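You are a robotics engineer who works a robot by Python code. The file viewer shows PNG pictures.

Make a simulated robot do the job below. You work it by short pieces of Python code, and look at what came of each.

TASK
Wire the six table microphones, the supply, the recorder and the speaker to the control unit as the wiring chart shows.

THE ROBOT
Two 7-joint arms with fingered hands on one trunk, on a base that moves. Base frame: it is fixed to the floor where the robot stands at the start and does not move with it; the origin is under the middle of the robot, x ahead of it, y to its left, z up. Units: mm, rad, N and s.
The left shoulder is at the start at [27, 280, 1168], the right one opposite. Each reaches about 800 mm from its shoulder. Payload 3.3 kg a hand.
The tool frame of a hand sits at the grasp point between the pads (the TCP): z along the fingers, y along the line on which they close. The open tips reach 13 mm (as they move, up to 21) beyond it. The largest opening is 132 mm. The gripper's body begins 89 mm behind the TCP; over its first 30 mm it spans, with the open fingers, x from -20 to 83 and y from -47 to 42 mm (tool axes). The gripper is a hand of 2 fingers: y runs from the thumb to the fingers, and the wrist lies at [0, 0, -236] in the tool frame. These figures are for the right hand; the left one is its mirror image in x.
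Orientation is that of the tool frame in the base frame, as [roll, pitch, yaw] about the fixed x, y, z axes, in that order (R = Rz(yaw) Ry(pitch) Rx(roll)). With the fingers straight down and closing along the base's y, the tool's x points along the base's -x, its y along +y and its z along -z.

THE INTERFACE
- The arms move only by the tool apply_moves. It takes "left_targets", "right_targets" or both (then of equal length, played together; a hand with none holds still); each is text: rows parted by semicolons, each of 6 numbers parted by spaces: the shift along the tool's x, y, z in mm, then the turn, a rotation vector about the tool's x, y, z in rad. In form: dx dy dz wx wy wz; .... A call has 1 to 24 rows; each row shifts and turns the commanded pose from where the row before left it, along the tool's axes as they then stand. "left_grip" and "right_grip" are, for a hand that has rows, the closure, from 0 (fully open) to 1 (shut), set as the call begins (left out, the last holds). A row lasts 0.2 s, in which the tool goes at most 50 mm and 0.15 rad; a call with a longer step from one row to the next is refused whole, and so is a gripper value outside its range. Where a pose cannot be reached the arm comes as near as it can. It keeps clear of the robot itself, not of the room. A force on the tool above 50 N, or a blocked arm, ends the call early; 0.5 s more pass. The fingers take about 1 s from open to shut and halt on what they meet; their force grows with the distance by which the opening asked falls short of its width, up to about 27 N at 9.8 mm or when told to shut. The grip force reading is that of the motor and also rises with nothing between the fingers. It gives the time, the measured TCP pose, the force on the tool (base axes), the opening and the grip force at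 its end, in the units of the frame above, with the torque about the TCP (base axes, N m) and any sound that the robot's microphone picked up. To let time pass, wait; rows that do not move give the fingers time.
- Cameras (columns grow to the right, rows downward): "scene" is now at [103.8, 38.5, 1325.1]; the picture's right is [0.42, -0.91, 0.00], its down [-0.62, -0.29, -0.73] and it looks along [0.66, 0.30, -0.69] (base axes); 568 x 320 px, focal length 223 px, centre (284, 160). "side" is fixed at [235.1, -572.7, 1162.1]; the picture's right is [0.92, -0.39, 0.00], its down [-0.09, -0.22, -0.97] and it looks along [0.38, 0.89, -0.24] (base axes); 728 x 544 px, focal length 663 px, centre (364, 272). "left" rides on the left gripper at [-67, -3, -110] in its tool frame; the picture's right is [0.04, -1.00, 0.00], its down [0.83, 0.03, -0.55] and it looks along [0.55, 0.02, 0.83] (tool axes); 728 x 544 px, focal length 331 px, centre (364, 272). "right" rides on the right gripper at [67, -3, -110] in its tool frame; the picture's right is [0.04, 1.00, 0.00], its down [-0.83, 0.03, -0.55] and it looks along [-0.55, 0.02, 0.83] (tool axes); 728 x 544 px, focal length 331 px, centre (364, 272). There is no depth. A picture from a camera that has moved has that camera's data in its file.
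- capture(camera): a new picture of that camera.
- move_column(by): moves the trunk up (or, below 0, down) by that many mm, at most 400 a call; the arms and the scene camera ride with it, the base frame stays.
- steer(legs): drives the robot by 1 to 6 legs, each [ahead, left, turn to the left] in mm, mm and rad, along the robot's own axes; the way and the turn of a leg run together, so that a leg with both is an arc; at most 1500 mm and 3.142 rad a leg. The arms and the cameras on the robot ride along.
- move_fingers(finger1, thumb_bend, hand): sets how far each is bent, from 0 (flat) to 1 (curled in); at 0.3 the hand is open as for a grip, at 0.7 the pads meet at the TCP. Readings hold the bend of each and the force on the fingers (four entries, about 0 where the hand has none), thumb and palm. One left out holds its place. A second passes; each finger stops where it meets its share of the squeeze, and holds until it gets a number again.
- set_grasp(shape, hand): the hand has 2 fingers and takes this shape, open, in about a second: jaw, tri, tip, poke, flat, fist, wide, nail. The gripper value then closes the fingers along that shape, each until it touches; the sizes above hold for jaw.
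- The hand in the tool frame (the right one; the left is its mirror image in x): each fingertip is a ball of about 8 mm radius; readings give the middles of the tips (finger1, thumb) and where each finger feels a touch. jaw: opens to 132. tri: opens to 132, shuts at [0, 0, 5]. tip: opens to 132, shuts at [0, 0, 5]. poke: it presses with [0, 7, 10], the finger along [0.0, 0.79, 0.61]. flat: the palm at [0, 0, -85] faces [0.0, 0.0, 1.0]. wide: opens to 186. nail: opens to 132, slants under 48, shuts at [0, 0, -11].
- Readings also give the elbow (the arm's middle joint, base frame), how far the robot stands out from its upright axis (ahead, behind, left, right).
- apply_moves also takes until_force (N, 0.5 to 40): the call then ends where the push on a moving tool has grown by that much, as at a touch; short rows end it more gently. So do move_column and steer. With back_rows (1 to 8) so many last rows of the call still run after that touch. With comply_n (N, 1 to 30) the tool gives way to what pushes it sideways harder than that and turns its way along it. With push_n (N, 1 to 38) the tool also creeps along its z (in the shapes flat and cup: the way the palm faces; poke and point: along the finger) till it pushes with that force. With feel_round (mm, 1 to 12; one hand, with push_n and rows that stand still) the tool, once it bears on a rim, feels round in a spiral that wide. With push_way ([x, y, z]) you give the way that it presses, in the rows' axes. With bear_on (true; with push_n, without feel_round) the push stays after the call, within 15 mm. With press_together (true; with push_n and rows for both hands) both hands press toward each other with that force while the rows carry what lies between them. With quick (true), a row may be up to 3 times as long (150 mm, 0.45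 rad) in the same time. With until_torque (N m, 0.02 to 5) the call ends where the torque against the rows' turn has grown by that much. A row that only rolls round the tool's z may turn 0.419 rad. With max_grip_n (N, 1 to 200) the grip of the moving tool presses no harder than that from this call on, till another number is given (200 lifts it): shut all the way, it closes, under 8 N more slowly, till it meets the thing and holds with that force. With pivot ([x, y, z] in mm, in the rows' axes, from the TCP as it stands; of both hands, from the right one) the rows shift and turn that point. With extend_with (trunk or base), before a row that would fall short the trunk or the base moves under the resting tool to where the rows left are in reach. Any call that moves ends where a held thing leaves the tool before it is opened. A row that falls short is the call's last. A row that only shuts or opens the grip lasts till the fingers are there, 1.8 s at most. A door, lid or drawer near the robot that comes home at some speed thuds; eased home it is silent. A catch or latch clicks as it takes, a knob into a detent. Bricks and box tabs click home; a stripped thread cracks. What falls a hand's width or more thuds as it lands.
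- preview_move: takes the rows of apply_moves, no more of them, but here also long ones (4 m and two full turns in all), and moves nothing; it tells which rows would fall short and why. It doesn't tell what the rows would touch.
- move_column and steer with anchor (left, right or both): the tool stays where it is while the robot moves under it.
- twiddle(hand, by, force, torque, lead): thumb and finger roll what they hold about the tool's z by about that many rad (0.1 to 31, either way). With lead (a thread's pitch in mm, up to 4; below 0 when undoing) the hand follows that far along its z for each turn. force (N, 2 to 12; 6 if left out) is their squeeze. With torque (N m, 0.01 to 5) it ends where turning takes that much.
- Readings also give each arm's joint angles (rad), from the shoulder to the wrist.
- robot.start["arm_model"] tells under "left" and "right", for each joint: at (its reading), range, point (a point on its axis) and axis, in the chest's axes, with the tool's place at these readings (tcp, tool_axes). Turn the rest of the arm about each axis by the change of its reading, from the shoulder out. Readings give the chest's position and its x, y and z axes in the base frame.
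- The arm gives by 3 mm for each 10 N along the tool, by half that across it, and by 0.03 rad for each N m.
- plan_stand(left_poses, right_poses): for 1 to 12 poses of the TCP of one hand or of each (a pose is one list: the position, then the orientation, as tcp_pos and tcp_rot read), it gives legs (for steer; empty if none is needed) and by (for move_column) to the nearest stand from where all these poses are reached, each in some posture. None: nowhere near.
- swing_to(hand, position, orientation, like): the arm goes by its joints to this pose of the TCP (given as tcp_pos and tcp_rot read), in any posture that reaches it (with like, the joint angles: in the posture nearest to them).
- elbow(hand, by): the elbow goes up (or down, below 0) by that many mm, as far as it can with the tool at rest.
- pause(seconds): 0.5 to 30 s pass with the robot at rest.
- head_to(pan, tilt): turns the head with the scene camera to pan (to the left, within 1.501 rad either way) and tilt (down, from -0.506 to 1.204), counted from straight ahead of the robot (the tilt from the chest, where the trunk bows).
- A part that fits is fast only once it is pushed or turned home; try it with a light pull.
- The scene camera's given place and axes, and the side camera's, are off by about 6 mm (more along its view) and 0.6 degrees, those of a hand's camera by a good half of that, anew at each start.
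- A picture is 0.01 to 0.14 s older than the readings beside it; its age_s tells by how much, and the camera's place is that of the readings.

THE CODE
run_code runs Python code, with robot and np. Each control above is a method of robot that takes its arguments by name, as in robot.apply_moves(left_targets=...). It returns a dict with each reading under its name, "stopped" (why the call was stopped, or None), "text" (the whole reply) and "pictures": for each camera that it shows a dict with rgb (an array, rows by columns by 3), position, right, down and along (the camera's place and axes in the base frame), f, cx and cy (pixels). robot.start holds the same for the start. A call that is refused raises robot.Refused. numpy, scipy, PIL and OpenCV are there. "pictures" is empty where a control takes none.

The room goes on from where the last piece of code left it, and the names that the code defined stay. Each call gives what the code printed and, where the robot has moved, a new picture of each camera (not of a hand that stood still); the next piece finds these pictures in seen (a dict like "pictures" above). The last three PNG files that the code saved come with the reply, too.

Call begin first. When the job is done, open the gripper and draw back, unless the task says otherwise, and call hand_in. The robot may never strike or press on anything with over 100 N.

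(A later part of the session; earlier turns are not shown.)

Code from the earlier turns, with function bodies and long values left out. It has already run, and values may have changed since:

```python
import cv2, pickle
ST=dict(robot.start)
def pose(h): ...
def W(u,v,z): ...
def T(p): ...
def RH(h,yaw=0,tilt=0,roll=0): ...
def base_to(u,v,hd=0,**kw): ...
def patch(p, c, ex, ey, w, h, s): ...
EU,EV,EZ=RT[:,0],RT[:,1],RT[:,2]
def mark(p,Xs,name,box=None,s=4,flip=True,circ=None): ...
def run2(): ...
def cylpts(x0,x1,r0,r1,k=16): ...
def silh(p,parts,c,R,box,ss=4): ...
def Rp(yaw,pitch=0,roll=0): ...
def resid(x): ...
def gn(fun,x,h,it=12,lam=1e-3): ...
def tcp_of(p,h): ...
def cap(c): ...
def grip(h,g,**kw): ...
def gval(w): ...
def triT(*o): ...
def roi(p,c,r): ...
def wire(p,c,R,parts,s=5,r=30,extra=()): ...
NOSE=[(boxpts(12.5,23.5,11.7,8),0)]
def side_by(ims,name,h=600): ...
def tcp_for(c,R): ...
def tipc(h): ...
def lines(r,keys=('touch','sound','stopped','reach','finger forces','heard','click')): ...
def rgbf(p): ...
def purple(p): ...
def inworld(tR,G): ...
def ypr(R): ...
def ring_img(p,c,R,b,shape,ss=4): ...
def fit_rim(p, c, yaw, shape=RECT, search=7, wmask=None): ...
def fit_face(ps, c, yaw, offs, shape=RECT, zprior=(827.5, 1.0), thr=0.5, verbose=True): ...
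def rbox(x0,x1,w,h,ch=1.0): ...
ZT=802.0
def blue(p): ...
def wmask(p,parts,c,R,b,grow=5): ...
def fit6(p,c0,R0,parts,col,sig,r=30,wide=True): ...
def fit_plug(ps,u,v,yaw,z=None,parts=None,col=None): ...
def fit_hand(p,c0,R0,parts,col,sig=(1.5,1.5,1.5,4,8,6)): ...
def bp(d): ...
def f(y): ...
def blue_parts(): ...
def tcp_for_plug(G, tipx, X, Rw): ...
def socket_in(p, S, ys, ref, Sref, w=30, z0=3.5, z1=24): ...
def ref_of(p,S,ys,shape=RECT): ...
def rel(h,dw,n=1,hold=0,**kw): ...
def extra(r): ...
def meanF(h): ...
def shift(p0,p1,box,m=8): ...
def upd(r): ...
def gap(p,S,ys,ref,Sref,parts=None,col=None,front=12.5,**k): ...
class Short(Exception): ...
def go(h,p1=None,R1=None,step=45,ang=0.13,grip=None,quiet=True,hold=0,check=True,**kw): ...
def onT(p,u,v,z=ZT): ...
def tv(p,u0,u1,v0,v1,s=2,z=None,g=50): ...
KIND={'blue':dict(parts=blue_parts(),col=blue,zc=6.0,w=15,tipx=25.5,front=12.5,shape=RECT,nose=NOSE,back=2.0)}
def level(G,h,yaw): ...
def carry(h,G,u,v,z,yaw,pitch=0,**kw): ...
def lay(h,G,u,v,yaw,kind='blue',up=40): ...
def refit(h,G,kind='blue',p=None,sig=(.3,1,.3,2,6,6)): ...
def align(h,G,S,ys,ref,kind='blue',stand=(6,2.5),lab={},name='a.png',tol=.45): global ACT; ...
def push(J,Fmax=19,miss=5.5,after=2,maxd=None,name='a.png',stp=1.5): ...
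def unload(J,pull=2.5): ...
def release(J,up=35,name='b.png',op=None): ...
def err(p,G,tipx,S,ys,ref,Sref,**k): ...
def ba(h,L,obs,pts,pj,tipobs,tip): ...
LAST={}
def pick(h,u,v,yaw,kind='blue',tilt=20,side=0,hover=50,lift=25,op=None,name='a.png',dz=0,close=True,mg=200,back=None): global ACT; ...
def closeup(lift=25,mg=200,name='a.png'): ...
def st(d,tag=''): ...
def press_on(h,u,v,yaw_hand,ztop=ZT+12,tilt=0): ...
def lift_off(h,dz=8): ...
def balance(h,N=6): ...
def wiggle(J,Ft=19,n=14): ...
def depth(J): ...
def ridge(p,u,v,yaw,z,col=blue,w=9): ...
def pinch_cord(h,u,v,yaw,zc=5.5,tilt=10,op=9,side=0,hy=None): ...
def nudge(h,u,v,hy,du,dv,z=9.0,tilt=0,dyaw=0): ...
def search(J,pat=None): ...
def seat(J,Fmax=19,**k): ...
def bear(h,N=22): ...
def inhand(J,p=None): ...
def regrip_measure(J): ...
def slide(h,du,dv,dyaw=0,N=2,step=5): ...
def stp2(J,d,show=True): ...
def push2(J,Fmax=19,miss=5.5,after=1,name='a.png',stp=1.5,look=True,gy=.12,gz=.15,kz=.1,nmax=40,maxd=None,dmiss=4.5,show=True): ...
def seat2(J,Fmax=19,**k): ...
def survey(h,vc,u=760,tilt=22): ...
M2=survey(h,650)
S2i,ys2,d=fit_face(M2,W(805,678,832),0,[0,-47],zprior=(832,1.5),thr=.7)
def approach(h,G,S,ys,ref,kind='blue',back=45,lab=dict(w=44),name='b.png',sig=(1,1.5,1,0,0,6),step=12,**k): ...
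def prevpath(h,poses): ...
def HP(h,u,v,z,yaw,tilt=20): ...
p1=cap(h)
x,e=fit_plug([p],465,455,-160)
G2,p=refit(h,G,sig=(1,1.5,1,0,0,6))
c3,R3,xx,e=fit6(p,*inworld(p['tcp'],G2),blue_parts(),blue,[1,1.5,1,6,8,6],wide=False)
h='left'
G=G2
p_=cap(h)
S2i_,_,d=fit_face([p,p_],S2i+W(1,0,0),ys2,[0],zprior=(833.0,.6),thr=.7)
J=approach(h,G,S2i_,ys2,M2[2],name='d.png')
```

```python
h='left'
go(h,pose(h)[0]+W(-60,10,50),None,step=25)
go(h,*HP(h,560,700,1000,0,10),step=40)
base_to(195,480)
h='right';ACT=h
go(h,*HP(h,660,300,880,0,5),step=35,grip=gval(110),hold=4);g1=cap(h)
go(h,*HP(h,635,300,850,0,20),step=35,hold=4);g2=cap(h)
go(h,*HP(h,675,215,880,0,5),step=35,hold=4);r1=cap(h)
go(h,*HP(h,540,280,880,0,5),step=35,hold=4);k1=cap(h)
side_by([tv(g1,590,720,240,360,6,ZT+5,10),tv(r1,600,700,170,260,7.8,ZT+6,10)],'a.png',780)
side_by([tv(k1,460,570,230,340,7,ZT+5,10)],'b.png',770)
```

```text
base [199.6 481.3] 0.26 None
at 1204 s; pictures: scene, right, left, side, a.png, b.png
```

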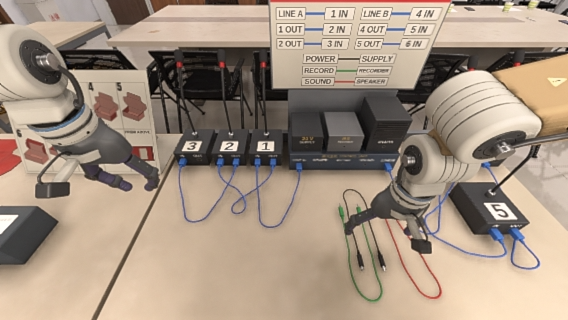

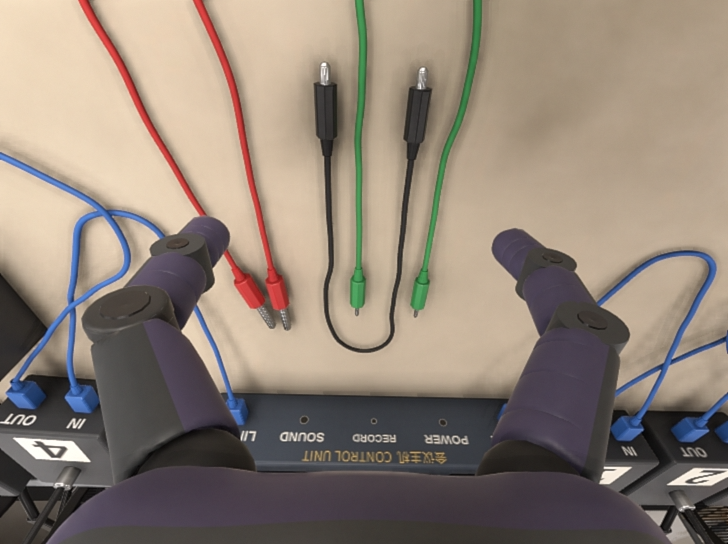

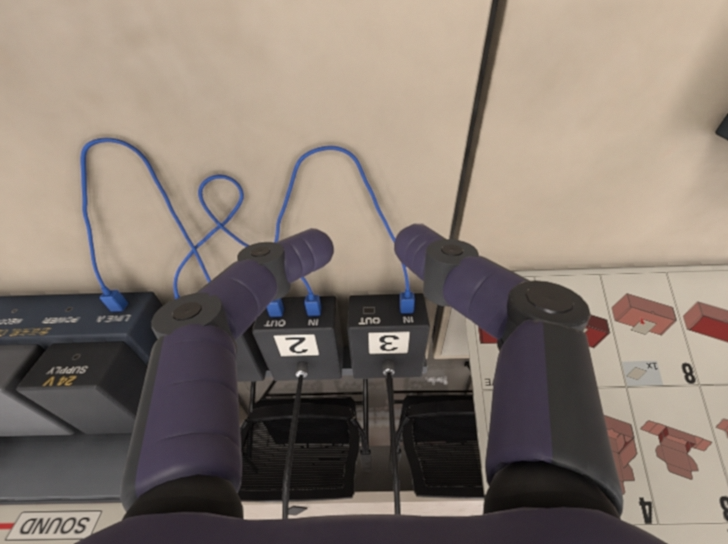

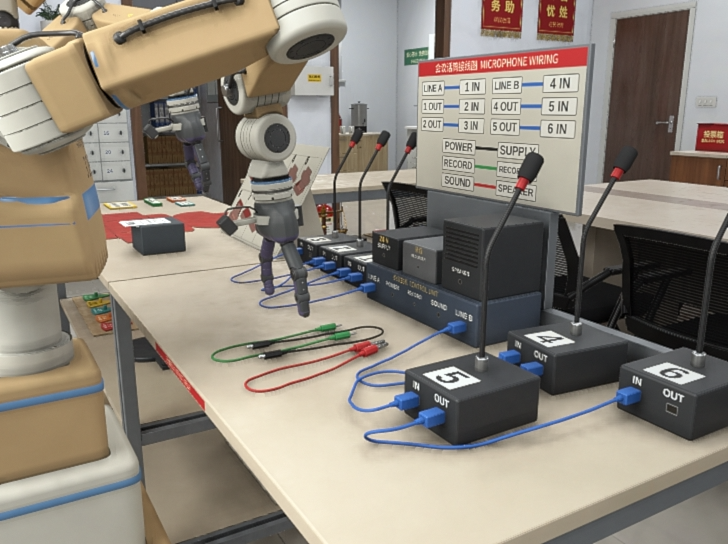

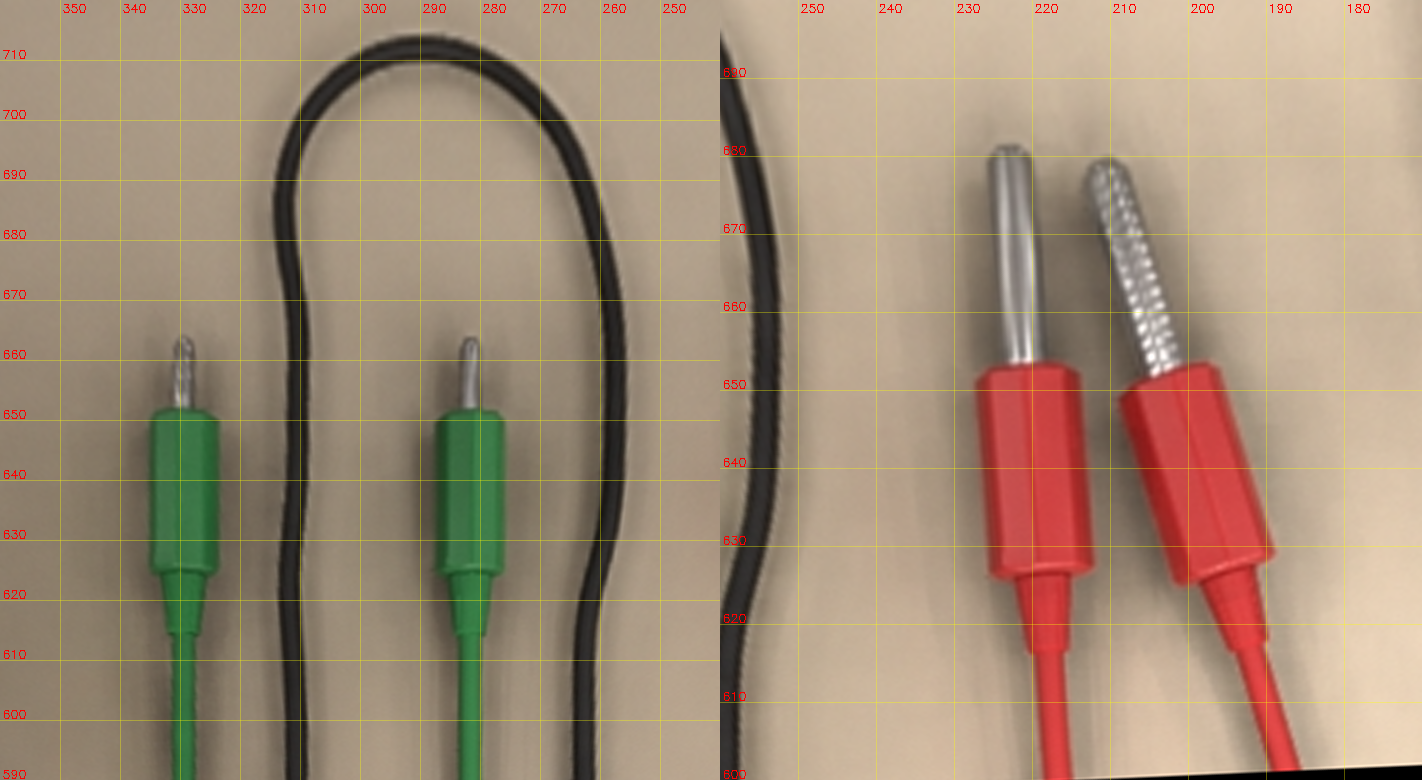

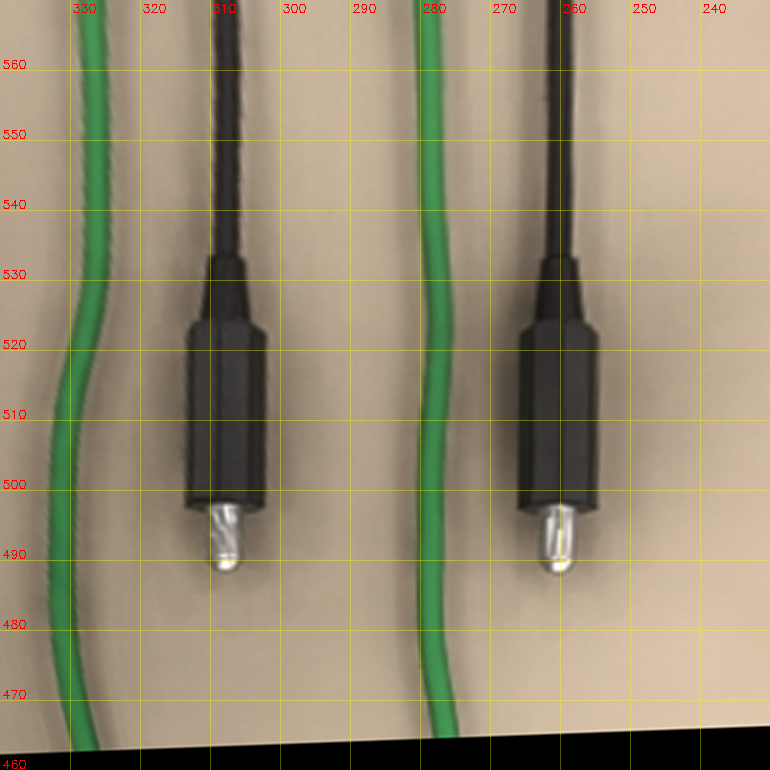

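```python
h='right'
def survey2(h,vc,z=832,u=745,tilt=22,op=70):
    out=[]
    for du,dv,dz in((-25,14,50),(0,-12,22),(0,8,40)):
        go(h,W(u+du,vc+dv,z+dz),RH(h,0,tilt),step=30,hold=4,grip=gval(op));out.append(cap(h))
    return out
go(h,*HP(h,680,360,900,0,20),step=35,grip=gval(70))
PW=survey2(h,371);RC=survey2(h,306);SO=survey2(h,242)
side_by([patch(q[1],W(789,v,838),-EV,-EZ,50,36,12) for q,v in((PW,371),(RC,306),(SO,242))],'a.png',430)
```

```text
at 1218 s; pictures: scene, right, side, a.png
```

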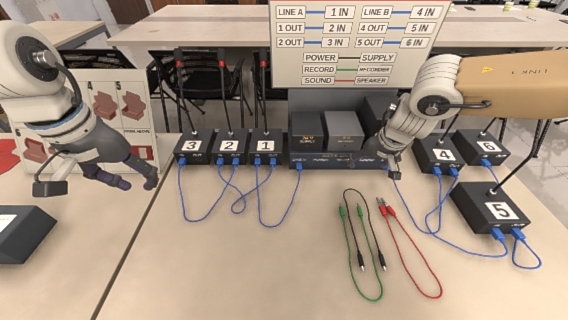

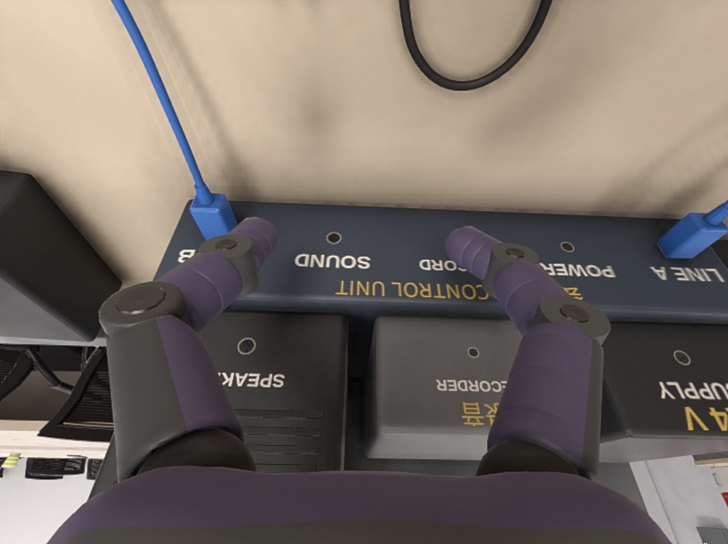

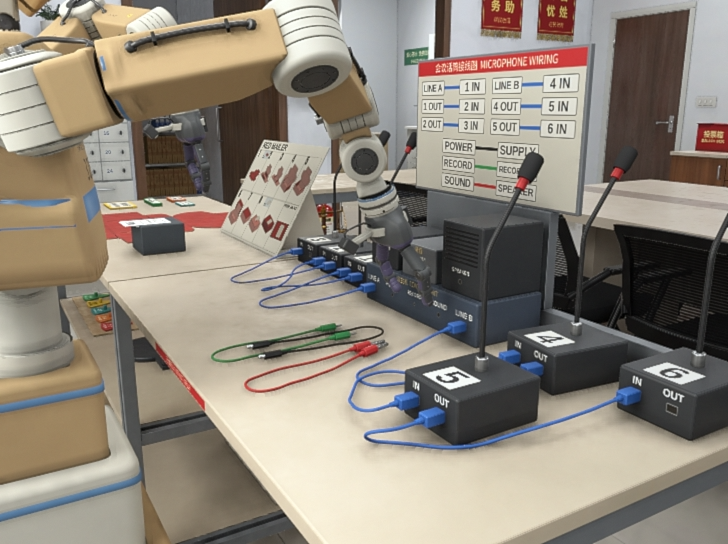

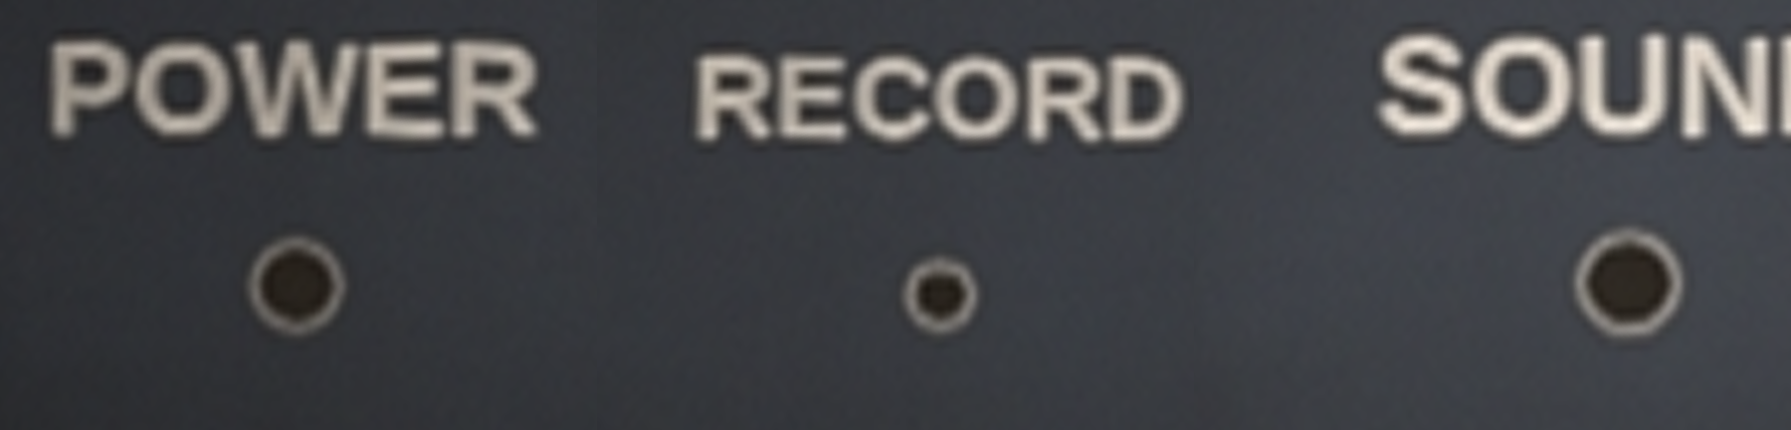

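```python
np.set_printoptions(suppress=True)
SP,_,_=fit_face(PW,W(789,371.3,832),0,[0],shape=('round',3.15),zprior=(832,1.5),thr=.6)
SR,_,_=fit_face(RC,W(789,302.5,831.5),0,[0],shape=('round',2.15),zprior=(832,1.5),thr=.6)
SS,_,_=fit_face(SO,W(789,230.5,832),0,[0],shape=('round',3.55),zprior=(832,1.5),thr=.6)
def hexpts(x0,x1,R,ch=.4):
    a=np.arange(6)*np.pi/3
    return np.vstack([np.c_[np.full(6,x),r*np.cos(a),r*np.sin(a)] for x,r in((x0,R-ch),(x0+ch,R),(x1-ch,R),(x1,R-ch))])
def rparts(d): return [(hexpts(-d[0]/2,d[0]/2,d[1]),255),(cylpts(-d[0]/2-d[2],-d[0]/2,d[3],d[4]),255)]
def pin(x0,L,r): return [(np.vstack([cylpts(x0,x0+L-r*.8,r,r),cylpts(x0+L-r*.25,x0+L,r*.75,r*.4)]),255)]
def green(p):
    a=rgbf(p);s=a.sum(-1)+20
    return np.clip(((a[...,1]-a[...,0])/s+.03)/.2,0,1)
def red(p):
    a=rgbf(p);s=a.sum(-1)+20
    return np.clip(((a[...,0]-a[...,1])/s-.06)/.3,0,1)
def black(p):
    a=rgbf(p);g=a.mean(-1);bg=cv2.GaussianBlur(cv2.morphologyEx(g,cv2.MORPH_CLOSE,np.ones((35,35),'uint8')),(0,0),4)
    return np.clip((.8-g/(bg+1))/.42,0,1)
def fitdims(obs,d0,col):
    # obs: list of (picture,u,v,yaw); fits the body's sizes
    def f(y):
        d=y[:5];out=[]
        for k,(p,u,v,yw) in enumerate(obs):
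            c=W(y[5+3*k],y[6+3*k],ZT+d[1]*.866);R=Rp(y[7+3*k]);b=B[k]
            out.append(cv2.GaussianBlur((silh(p,rparts(d),c,R,b)-Mk[k])*Wm[k],(0,0),.8).ravel())
        return np.concatenate(out)
    y=np.r_[d0];B=[];Mk=[];Wm=[]
    for p,u,v,yw in obs:
        x,e=fit_plug([p],u,v,yw,ZT+d0[1]*.866,rparts(d0),col);print(x,e);y=np.r_[y,x[:3]];c=W(x[0],x[1],x[3]);b=roi(p,c,30);B.append(b)
        Mk.append(col(p)[b[1]:b[3],b[0]:b[2]]);Wm.append(wmask(p,rparts(d0),c,Rp(x[2]),b,2.5))
    y,e=gn(f,y,np.r_[[.3]*5,[.3,.3,1.5]*len(obs)]);print(y.round(2),e);return y
yg=fitdims([(g1,637.5,329.5,0),(g1,637.5,281.7,0),(g2,637.5,329.5,0),(g2,637.5,281.7,0)],[25,5.65,10.5,2.5,3.7],green)
yk=fitdims([(k1,510,307.7,180),(k1,510,260.2,180)],[25,5.65,10.5,2.5,3.7],black)
yr=fitdims([(r1,639,219.6,4)],[25,6.6,10.5,2.5,3.7],red)
ims=[]
for y,p,k,L,r in((yg,g1,0,14,1.75),(yg,g2,2,14,1.75),(yk,k1,0,9.5,2.7),(yr,r1,0,30,3.1)):
    ims.append(wire(p,W(y[5+3*k],y[6+3*k],ZT+y[1]*.866),Rp(y[7+3*k]),rparts(y[:5])+pin(y[0]/2,L,r),r=45,s=5))
side_by(ims,'a.png',480)
```

```text
face [788.9 371.4 831.9   0. ] n [0.8, 0.82, 0.88] chi 0.35 last d [-0.3  0.6 -0.4]
face [788.1 302.4 831.7  -0. ] n [0.88, 0.86, 0.82] chi 0.32 last d [ 0.2 -0.2  0.3]
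face [789.7 231.4 831.7   0. ] n [0.82, 0.85, 0.8] chi 0.62 last d [-0.6  0.9 -0.8]
[637.48 329.25  -0.3  806.89] 0.029
[637.4  281.57  -0.4  806.89] 0.028
[637.3  329.39  -0.4  806.89] 0.034
[637.06 281.89  -0.5  806.89] 0.035
[ 26.17   5.69   9.72   2.73   3.94 637.27 329.25  -0.29 637.15 281.58
  -0.35 637.15 329.39  -0.35 636.88 281.89  -0.51] 0.016708558425307274
[510.29 307.78 179.9  806.89] 0.059
[ 510.2   260.67 -179.9   806.89] 0.085
[  25.33    5.82    9.85    2.85    4.19  510.2   307.77  180.01  510.15
  260.75 -179.74] 0.06435142457485199
[639.2  219.58   4.2  807.72] 0.03
[ 25.6    6.62  10.05   2.55   3.79 639.13 219.57   4.21] 0.02450699731707573
at 1218 s; pictures: a.png
```

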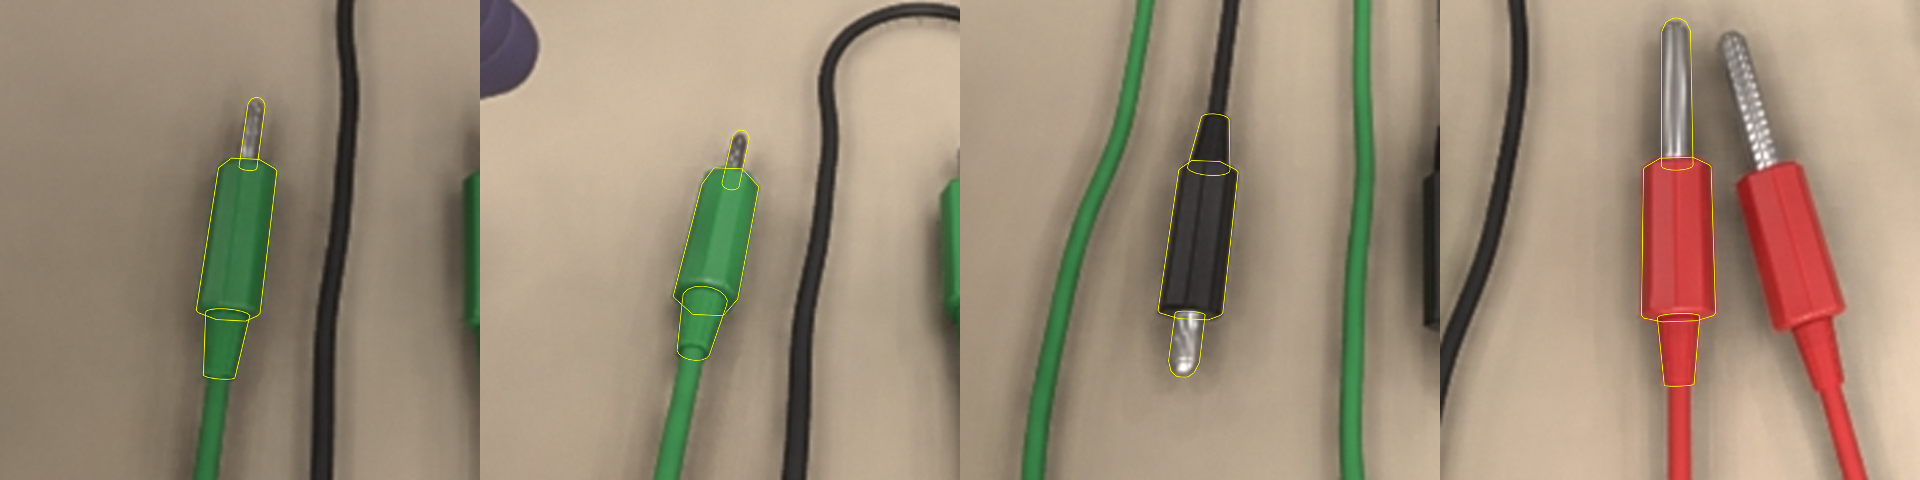

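```python
KIND['green']=dict(parts=rparts([26,5.68,9.8,2.65,3.85]),col=green,zc=4.9,w=11.3,front=12.7,tipx=27.0,shape=('round',2.15),nose=pin(13,14,1.75),back=0)
KIND['black']=dict(parts=rparts([25.4,5.78,9.9,2.75,4.1]),col=black,zc=4.9,w=11.3,front=12.5,tipx=22.2,shape=('round',3.15),nose=pin(12.7,9.5,2.7),back=0,emax=.2)
KIND['red']=dict(parts=rparts([25.6,6.62,10,2.55,3.8]),col=red,zc=5.7,w=13.2,front=12.6,tipx=42.8,shape=('round',3.55),nose=pin(12.8,30,3.1),back=0)
h='right'
go(h,*HP(h,660,270,900,0,15),step=35,grip=gval(20))
go(h,*HP(h,570,300,900,90,12),step=35)
path=[HP(h,512,308,870,180),HP(h,510,308,808,180),HP(h,530,308,880,180),HP(h,610,305,960,150),HP(h,670,290,1040,110),HP(h,620,262,1140,70),HP(h,540,258,1240,30),HP(h,520,258,1310,0),HP(h,500,440,1310,0),HP(h,520,460,1200,0),HP(h,600,450,1050,0),HP(h,680,390,900,0),HP(h,790,371,835,0)]
print(prevpath(h,path[:8]));print(prevpath(h,path[:9]));print(prevpath(h,path))
```

```text
right hand would fall short: row 8 (row 8: joint 1, 5 at its end (1 is at the shoulder); short by 65.0 mm and 0.454 rad; the last pose is in reach with the trunk moved by 100.0 mm; with extend_with the robot looks for a place from which the rows are in reach)
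right hand would fall short: row 8, 9 (row 8: joint 1, 5 at its end (1 is at the shoulder); short by 65.0 mm and 0.454 rad; another posture of the arm reaches the last pose; with extend_with the robot looks for a place from which the rows are in reach)
right hand would fall short: row 8, 9, 10 (row 8: joint 1, 5 at its end (1 is at the shoulder); short by 65.0 mm and 0.454 rad; another posture of the arm reaches the last pose; with extend_with the robot looks for a place from which the rows are in reach)
at 1223 s; pictures: scene, right, side
```

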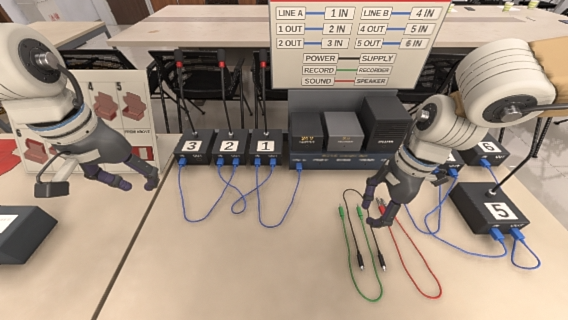

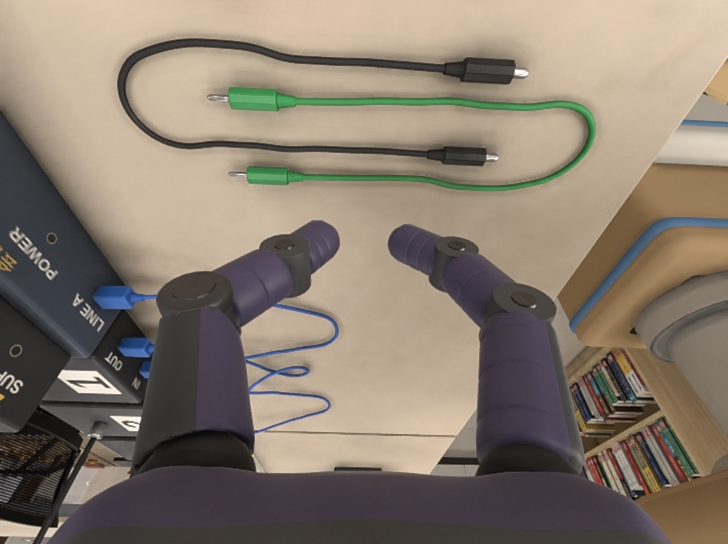

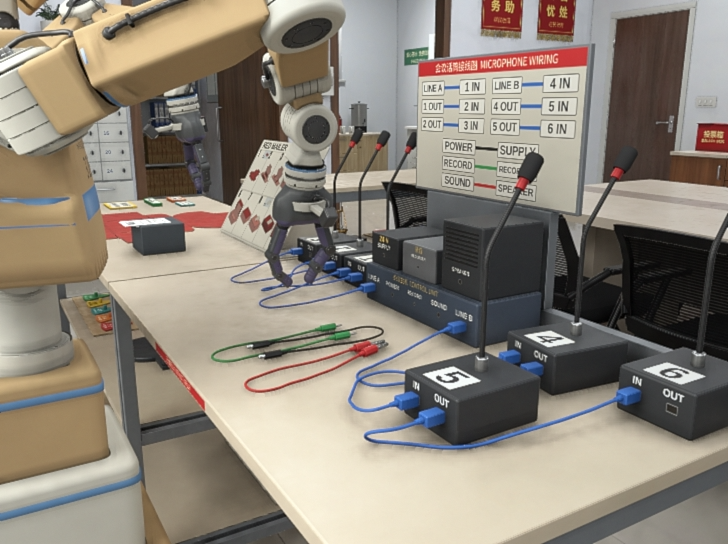

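```python
h='right'
go(h,*HP(h,520,308,885,170),step=30)
G0=pick(h,510.2,307.8,180,kind='black',op=17,side=1.5,close=False)
```

```text
fit1 [ 508.18  310.21 -179.2   806.9 ] 0.085
fit2 [ 508.01  309.56 -179.3   806.9 ] 0.101
down: tip z 810.6 True [None, [5.2, -19.0, 15.3]]
fit3 [510.84 312.51 169.6  807.23] 0.131 tips-plug [1.1 6.4 3.6]
at 1231 s; pictures: scene, right, side, a.png
```

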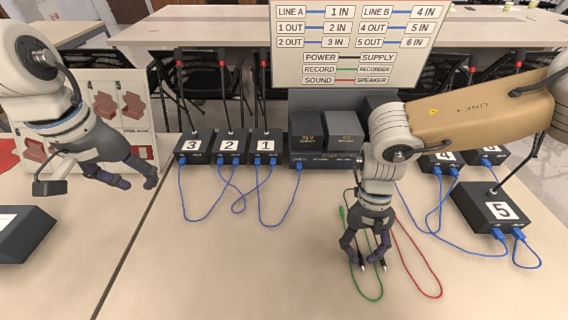

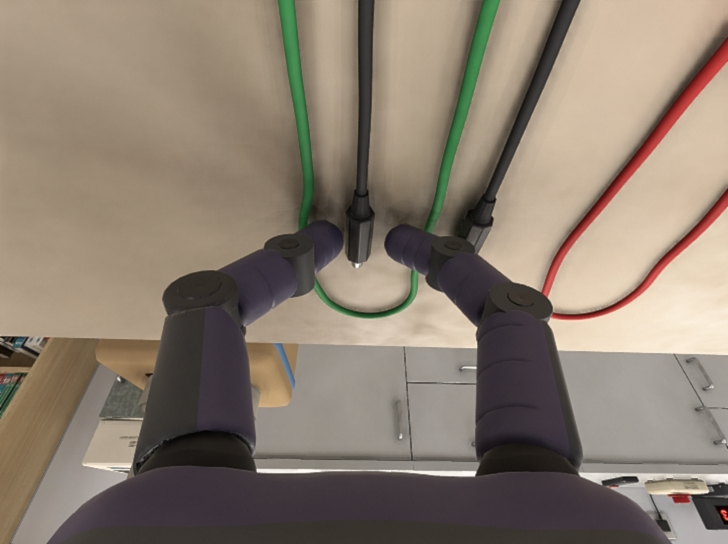

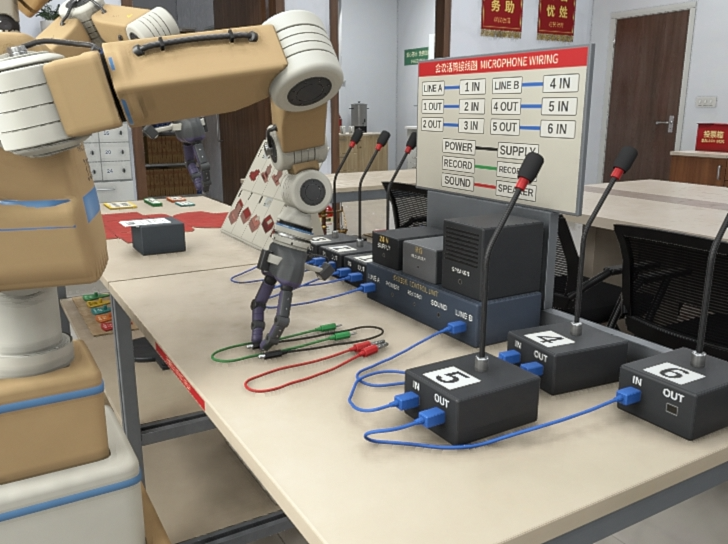

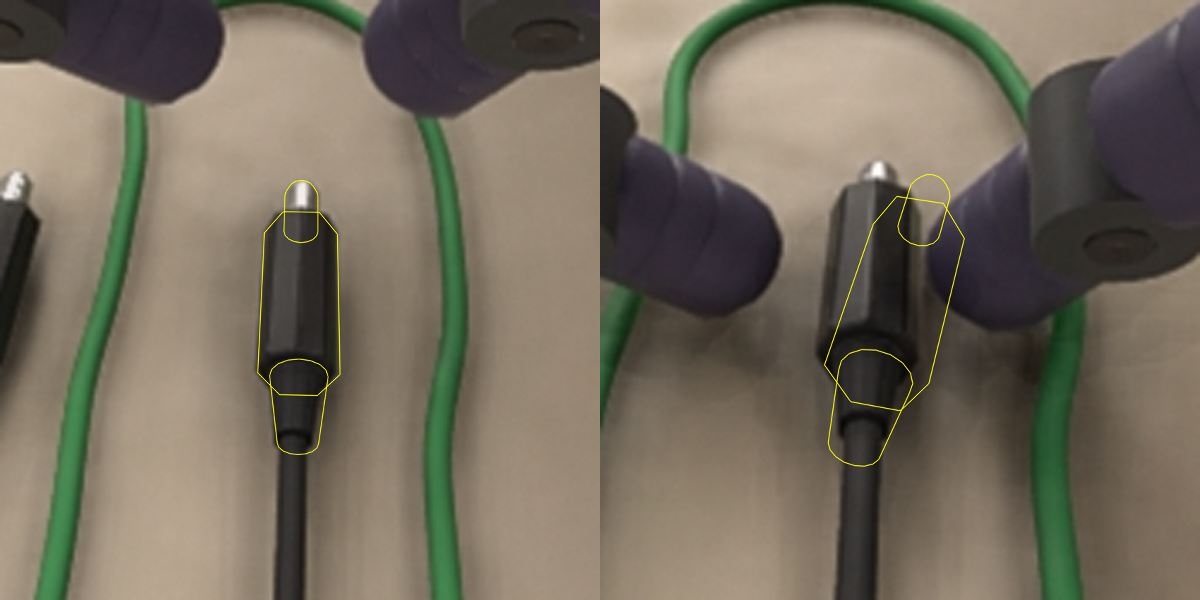

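```python
p=LAST['p'];c=W(509,309,807);b=roi(p,c,25)
a=rgbf(p)[b[1]:b[3],b[0]:b[2]]
g=a.mean(-1);ch=(a[...,0]-a[...,2])
im1=np.clip((a/130)**.8*255,0,255).astype('uint8')[::-1,::-1]
im2=np.repeat(np.clip(ch*6+60,0,255).astype('uint8')[::-1,::-1,None],3,2)
side_by([im1,im2],'a.png',800)
r=a.shape[0]//2;print(a[r,::3].round(0).astype(int).tolist())
print(ST['right_fingertips'])
```

```text
[[50, 45, 46], [49, 43, 48], [46, 41, 49], [45, 40, 48], [47, 42, 49], [46, 41, 50], [49, 43, 51], [48, 42, 51], [48, 40, 51], [46, 40, 51], [40, 35, 46], [36, 31, 42], [32, 29, 38], [28, 24, 33], [37, 32, 33], [60, 53, 45], [51, 46, 39], [23, 21, 20], [25, 25, 24], [33, 30, 30], [65, 62, 60], [85, 80, 78], [83, 79, 76], [70, 67, 63], [52, 47, 41], [112, 103, 92], [110, 102, 90], [112, 102, 91], [111, 101, 89], [107, 98, 88], [32, 25, 25], [36, 31, 38], [40, 35, 43], [46, 39, 49], [46, 40, 49], [49, 42, 51], [50, 43, 52], [50, 43, 51], [49, 42, 50], [47, 40, 46]]
[[-1.0, 16.3, 4.7], [0.3, -17.2, 5.1]]
at 1231 s; pictures: a.png
```

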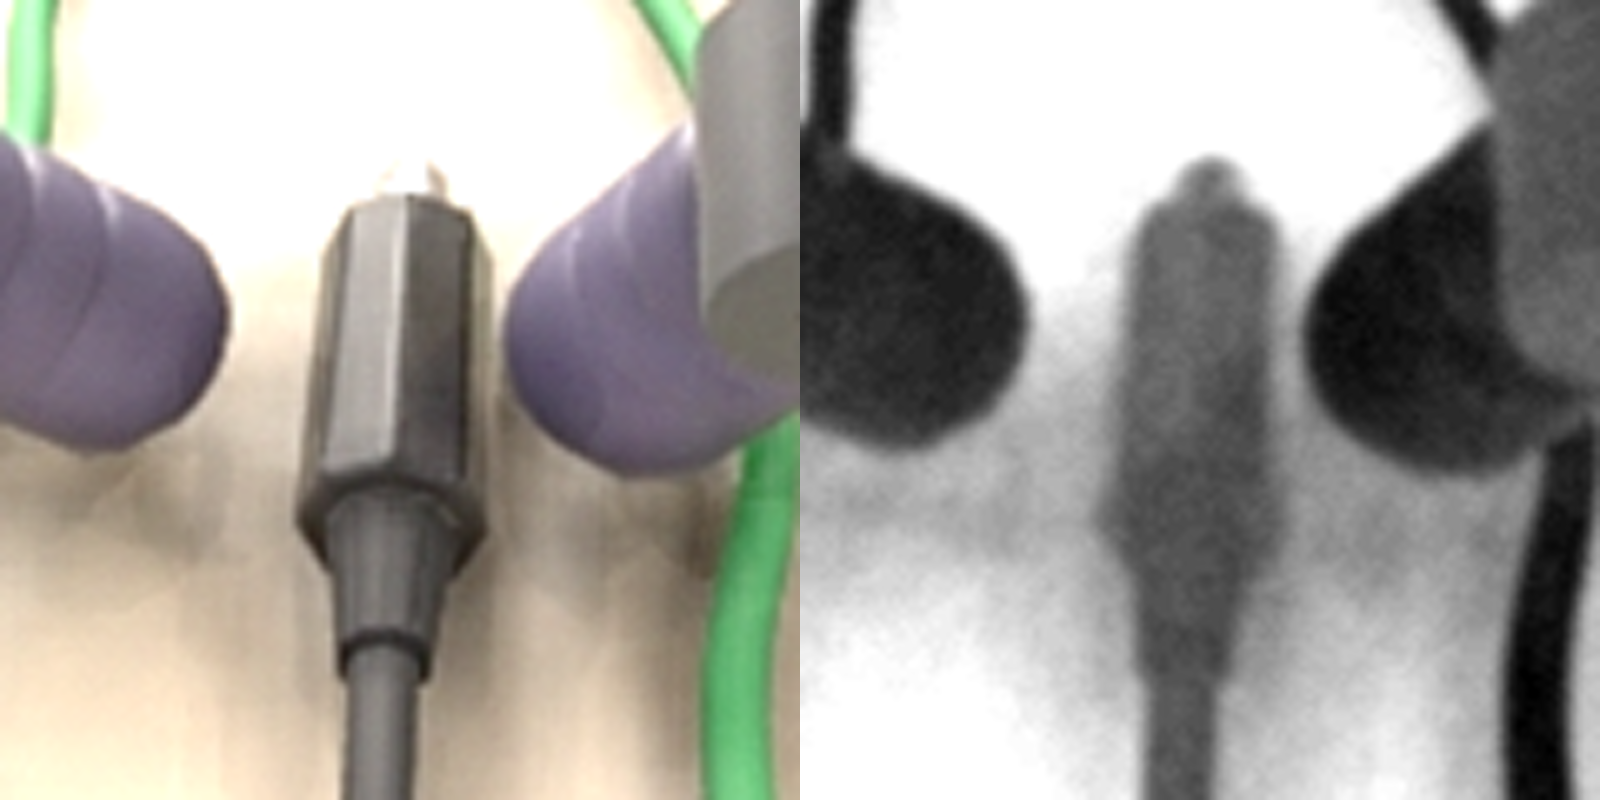

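```python
def octpts(x0,x1,R,ch=.4):
    a=np.arange(8)*np.pi/4
    return np.vstack([np.c_[np.full(8,x),r*np.cos(a),r*np.sin(a)] for x,r in((x0,R-ch),(x0+ch,R),(x1-ch,R),(x1,R-ch))])
def rparts(d): return [(octpts(-d[0]/2,d[0]/2,d[1]),255),(cylpts(-d[0]/2-d[2],-d[0]/2,d[3],d[4]),255)]
def purple(p):
    a=cv2.GaussianBlur(rgbf(p),(0,0),.8)
    m=((a[...,2]-a[...,1]>4)&(a[...,0]-a[...,1]>.5)&(a[...,0]-a[...,2]<2)).astype('uint8')
    m=cv2.morphologyEx(m,cv2.MORPH_OPEN,np.ones((4,4),'uint8'))
    return cv2.dilate(m,np.ones((7,7),'uint8'))>0
def black(p):
    a=rgbf(p);ch=(a[...,0]-a[...,2])/(a.mean(-1)+60)
    return np.clip((.115-ch)/.055,0,1)*(green(p)<.4)
KIND['black'].update(parts=rparts([25,5.6,10,2.6,3.9])+pin(12.5,9.5,2.7),col=black,zc=5.6,nose=[])
KIND['green'].update(parts=rparts([25.6,5.68,9.8,2.65,3.85]),zc=5.6)
KIND['red'].update(parts=rparts([25.4,6.7,10,2.55,3.8]),zc=6.4)
K=KIND['black'];h='right'
p=cap(h);t,Rt=p['tcp'];z=(t+Rt[:,2]*5)[2]-8.5+5.6
x,e=fit_plug([p],509,309.5,180,z,K['parts'],K['col']);off=Rp(x[2]).T@(t+Rt[:,2]*5-W(x[0],x[1],z));print(x,e,off.round(1))
b=roi(p,W(x[0],x[1],z),30)
side_by([wire(p,W(x[0],x[1],z),Rp(x[2]),K['parts'],r=30),np.repeat((black(p)*255*~purple(p)+purple(p)*100)[b[1]:b[3],b[0]:b[2]].astype('uint8')[::-1,::-1,None],3,2)],'b.png')
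if abs(off[1])<3 and abs(x[2]%360-180)<4:
    LAST.update(p=p,G0=(Rt.T@(W(x[0],x[1],z)-t),Rt.T@Rp(x[2])),off=off,x=x,ims=[])
    G=closeup(lift=25);print(ST['right_finger forces'],ST['right_fingertips'],ST.get('right_touch'))
```

```text
[509.69 309.48 179.5  807.93] 0.088 [1.  3.1 2.9]
at 1231 s; pictures: b.png
```

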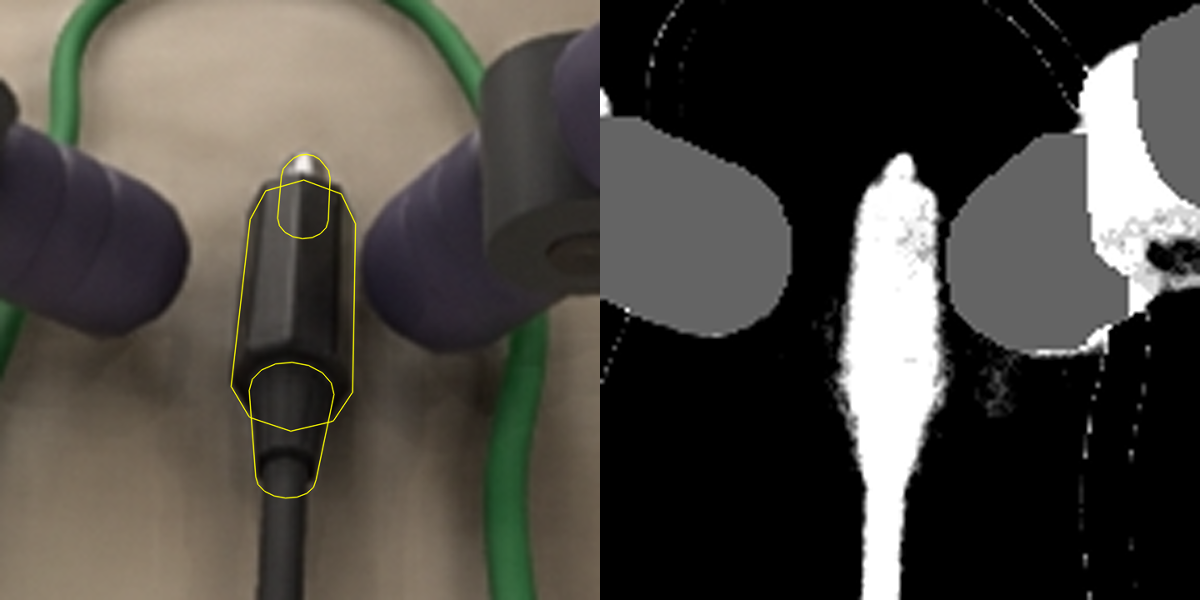

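```python
off[1]=2.0
LAST.update(p=p,G0=(Rt.T@(W(x[0],x[1],z)-t),Rt.T@Rp(x[2])),off=off,x=x,ims=[])
G=closeup(lift=25);print(ST['right_finger forces'],ST['right_fingertips'],ST.get('right_touch'))
p=cap(h);c,R=inworld(p['tcp'],G)
c3,R3,xx,e=fit6(p,c,R,K['parts'],K['col'],[1,1.5,1.5,0,10,6],wide=False);print(xx,e,ypr(R3))
s=cap('side')
side_by([mark(p,[],None,roi(p,c,30),6),wire(p,c3,R3,K['parts'],r=30),mark(s,[],None,roi(s,c,50),8,flip=False)],'b.png')
```

```text
held [ 2.  -3.3  7.3] (array([ 0. , -3.1,  0. ,  0. ,  0. , -1.7]), 0.062) ypr [177.9  -0.1   0.1] open 5.1 gf 12.0
[7.0, 0.0, 0.0, 0.0, 7.0, 0.1] [[-0.4, 5.6, 4.5], [-0.2, -7.3, 2.1]] [[4.0, 3.4, 11.7], [2.9, -5.3, 10.0]]
[ 3.4  0.3 -1.6  0.   2.9  0.6] 0.055 [178.5  -3.    0.1]
at 1235 s; pictures: scene, right, side, a.png, b.png
```

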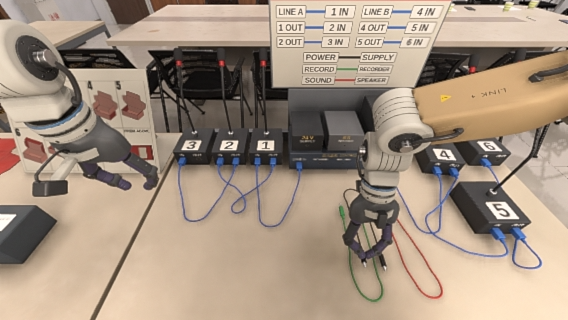

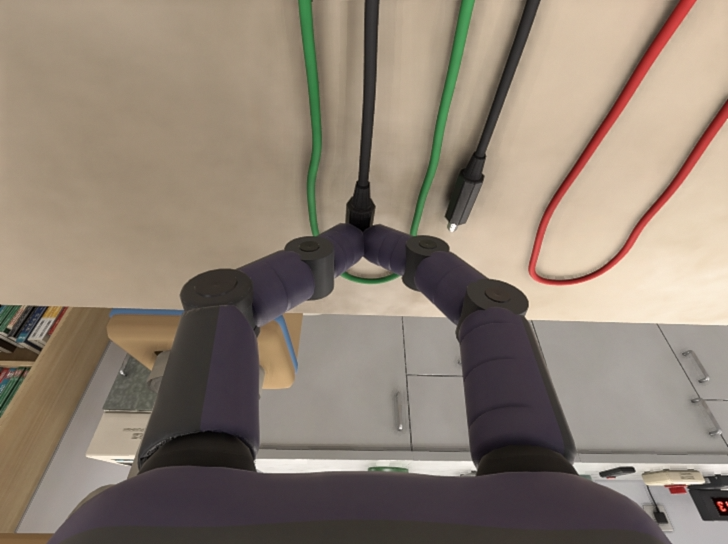

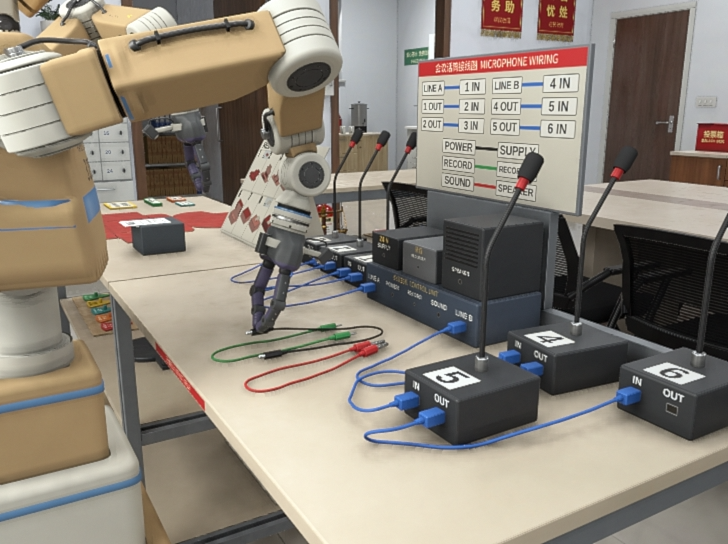

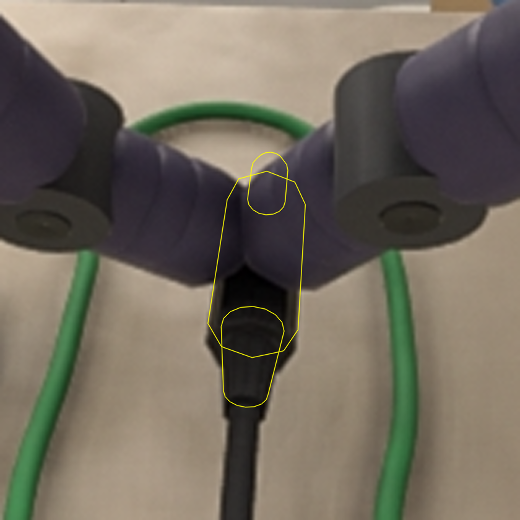

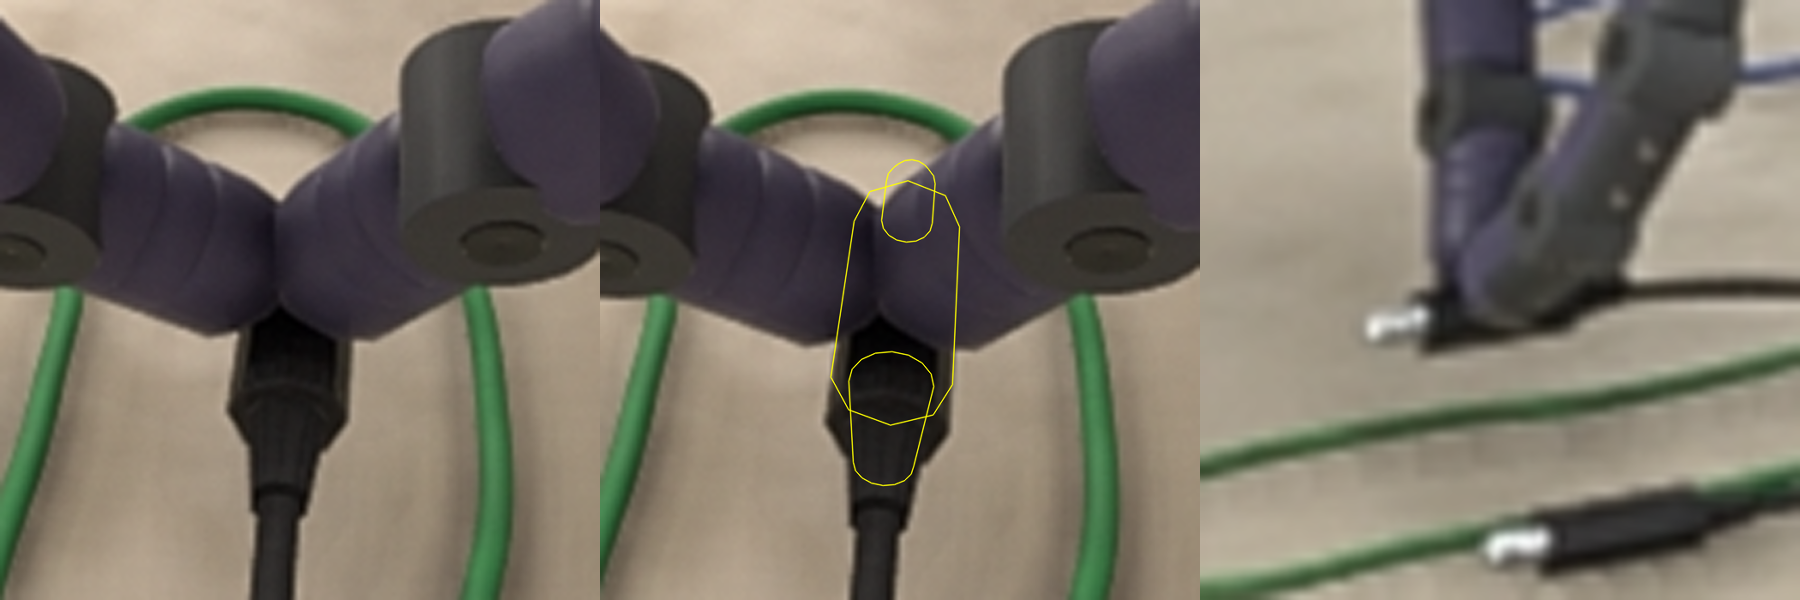

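```python
h='right'
r=rel(h,[0,0,-28],10,until_force=2);print(r['stopped'],T(tipc(h)).round(1))
grip(h,gval(18));upd(robot.pause(seconds=.5))
lift_off(h,45)
go(h,*HP(h,515,309,900,180,0),step=25)
r=upd(robot.set_grasp(shape='nail',hand='right'))
ims=[]
for w in (48,30,21,12,4):
    grip(h,gval(w));upd(robot.pause(seconds=.5));print(w,ST['right_opening'],ST['right_fingertips'],ST['right_bend'])
    p=cap(h);ims.append(mark(p,[],None,(210,150,520,400),2))
side_by(ims[1:],'a.png',380)
```

```text
stopped in row 9 (right hand): the force on the tool changed by as much as was asked; the commanded pose now lies on the row's line, as far along as the tool got [508.9 310.2 814. ]
48 48.7 [[0.0, 31.7, -10.9], [0.5, -33.4, -10.8]] [0.59, 0.4]
30 28.7 [[-0.4, 22.8, -11.9], [-0.1, -24.7, -10.5]] [0.66, 0.5]
21 20.4 [[0.3, 18.2, -11.7], [0.1, -19.2, -12.0]] [0.69, 0.53]
12 11.2 [[-0.3, 13.4, -11.5], [0.1, -14.7, -12.2]] [0.72, 0.56]
4 4.5 [[0.5, 10.2, -10.1], [-0.2, -9.8, -11.8]] [0.74, 0.88]
at 1252 s; pictures: scene, right, side, a.png
```

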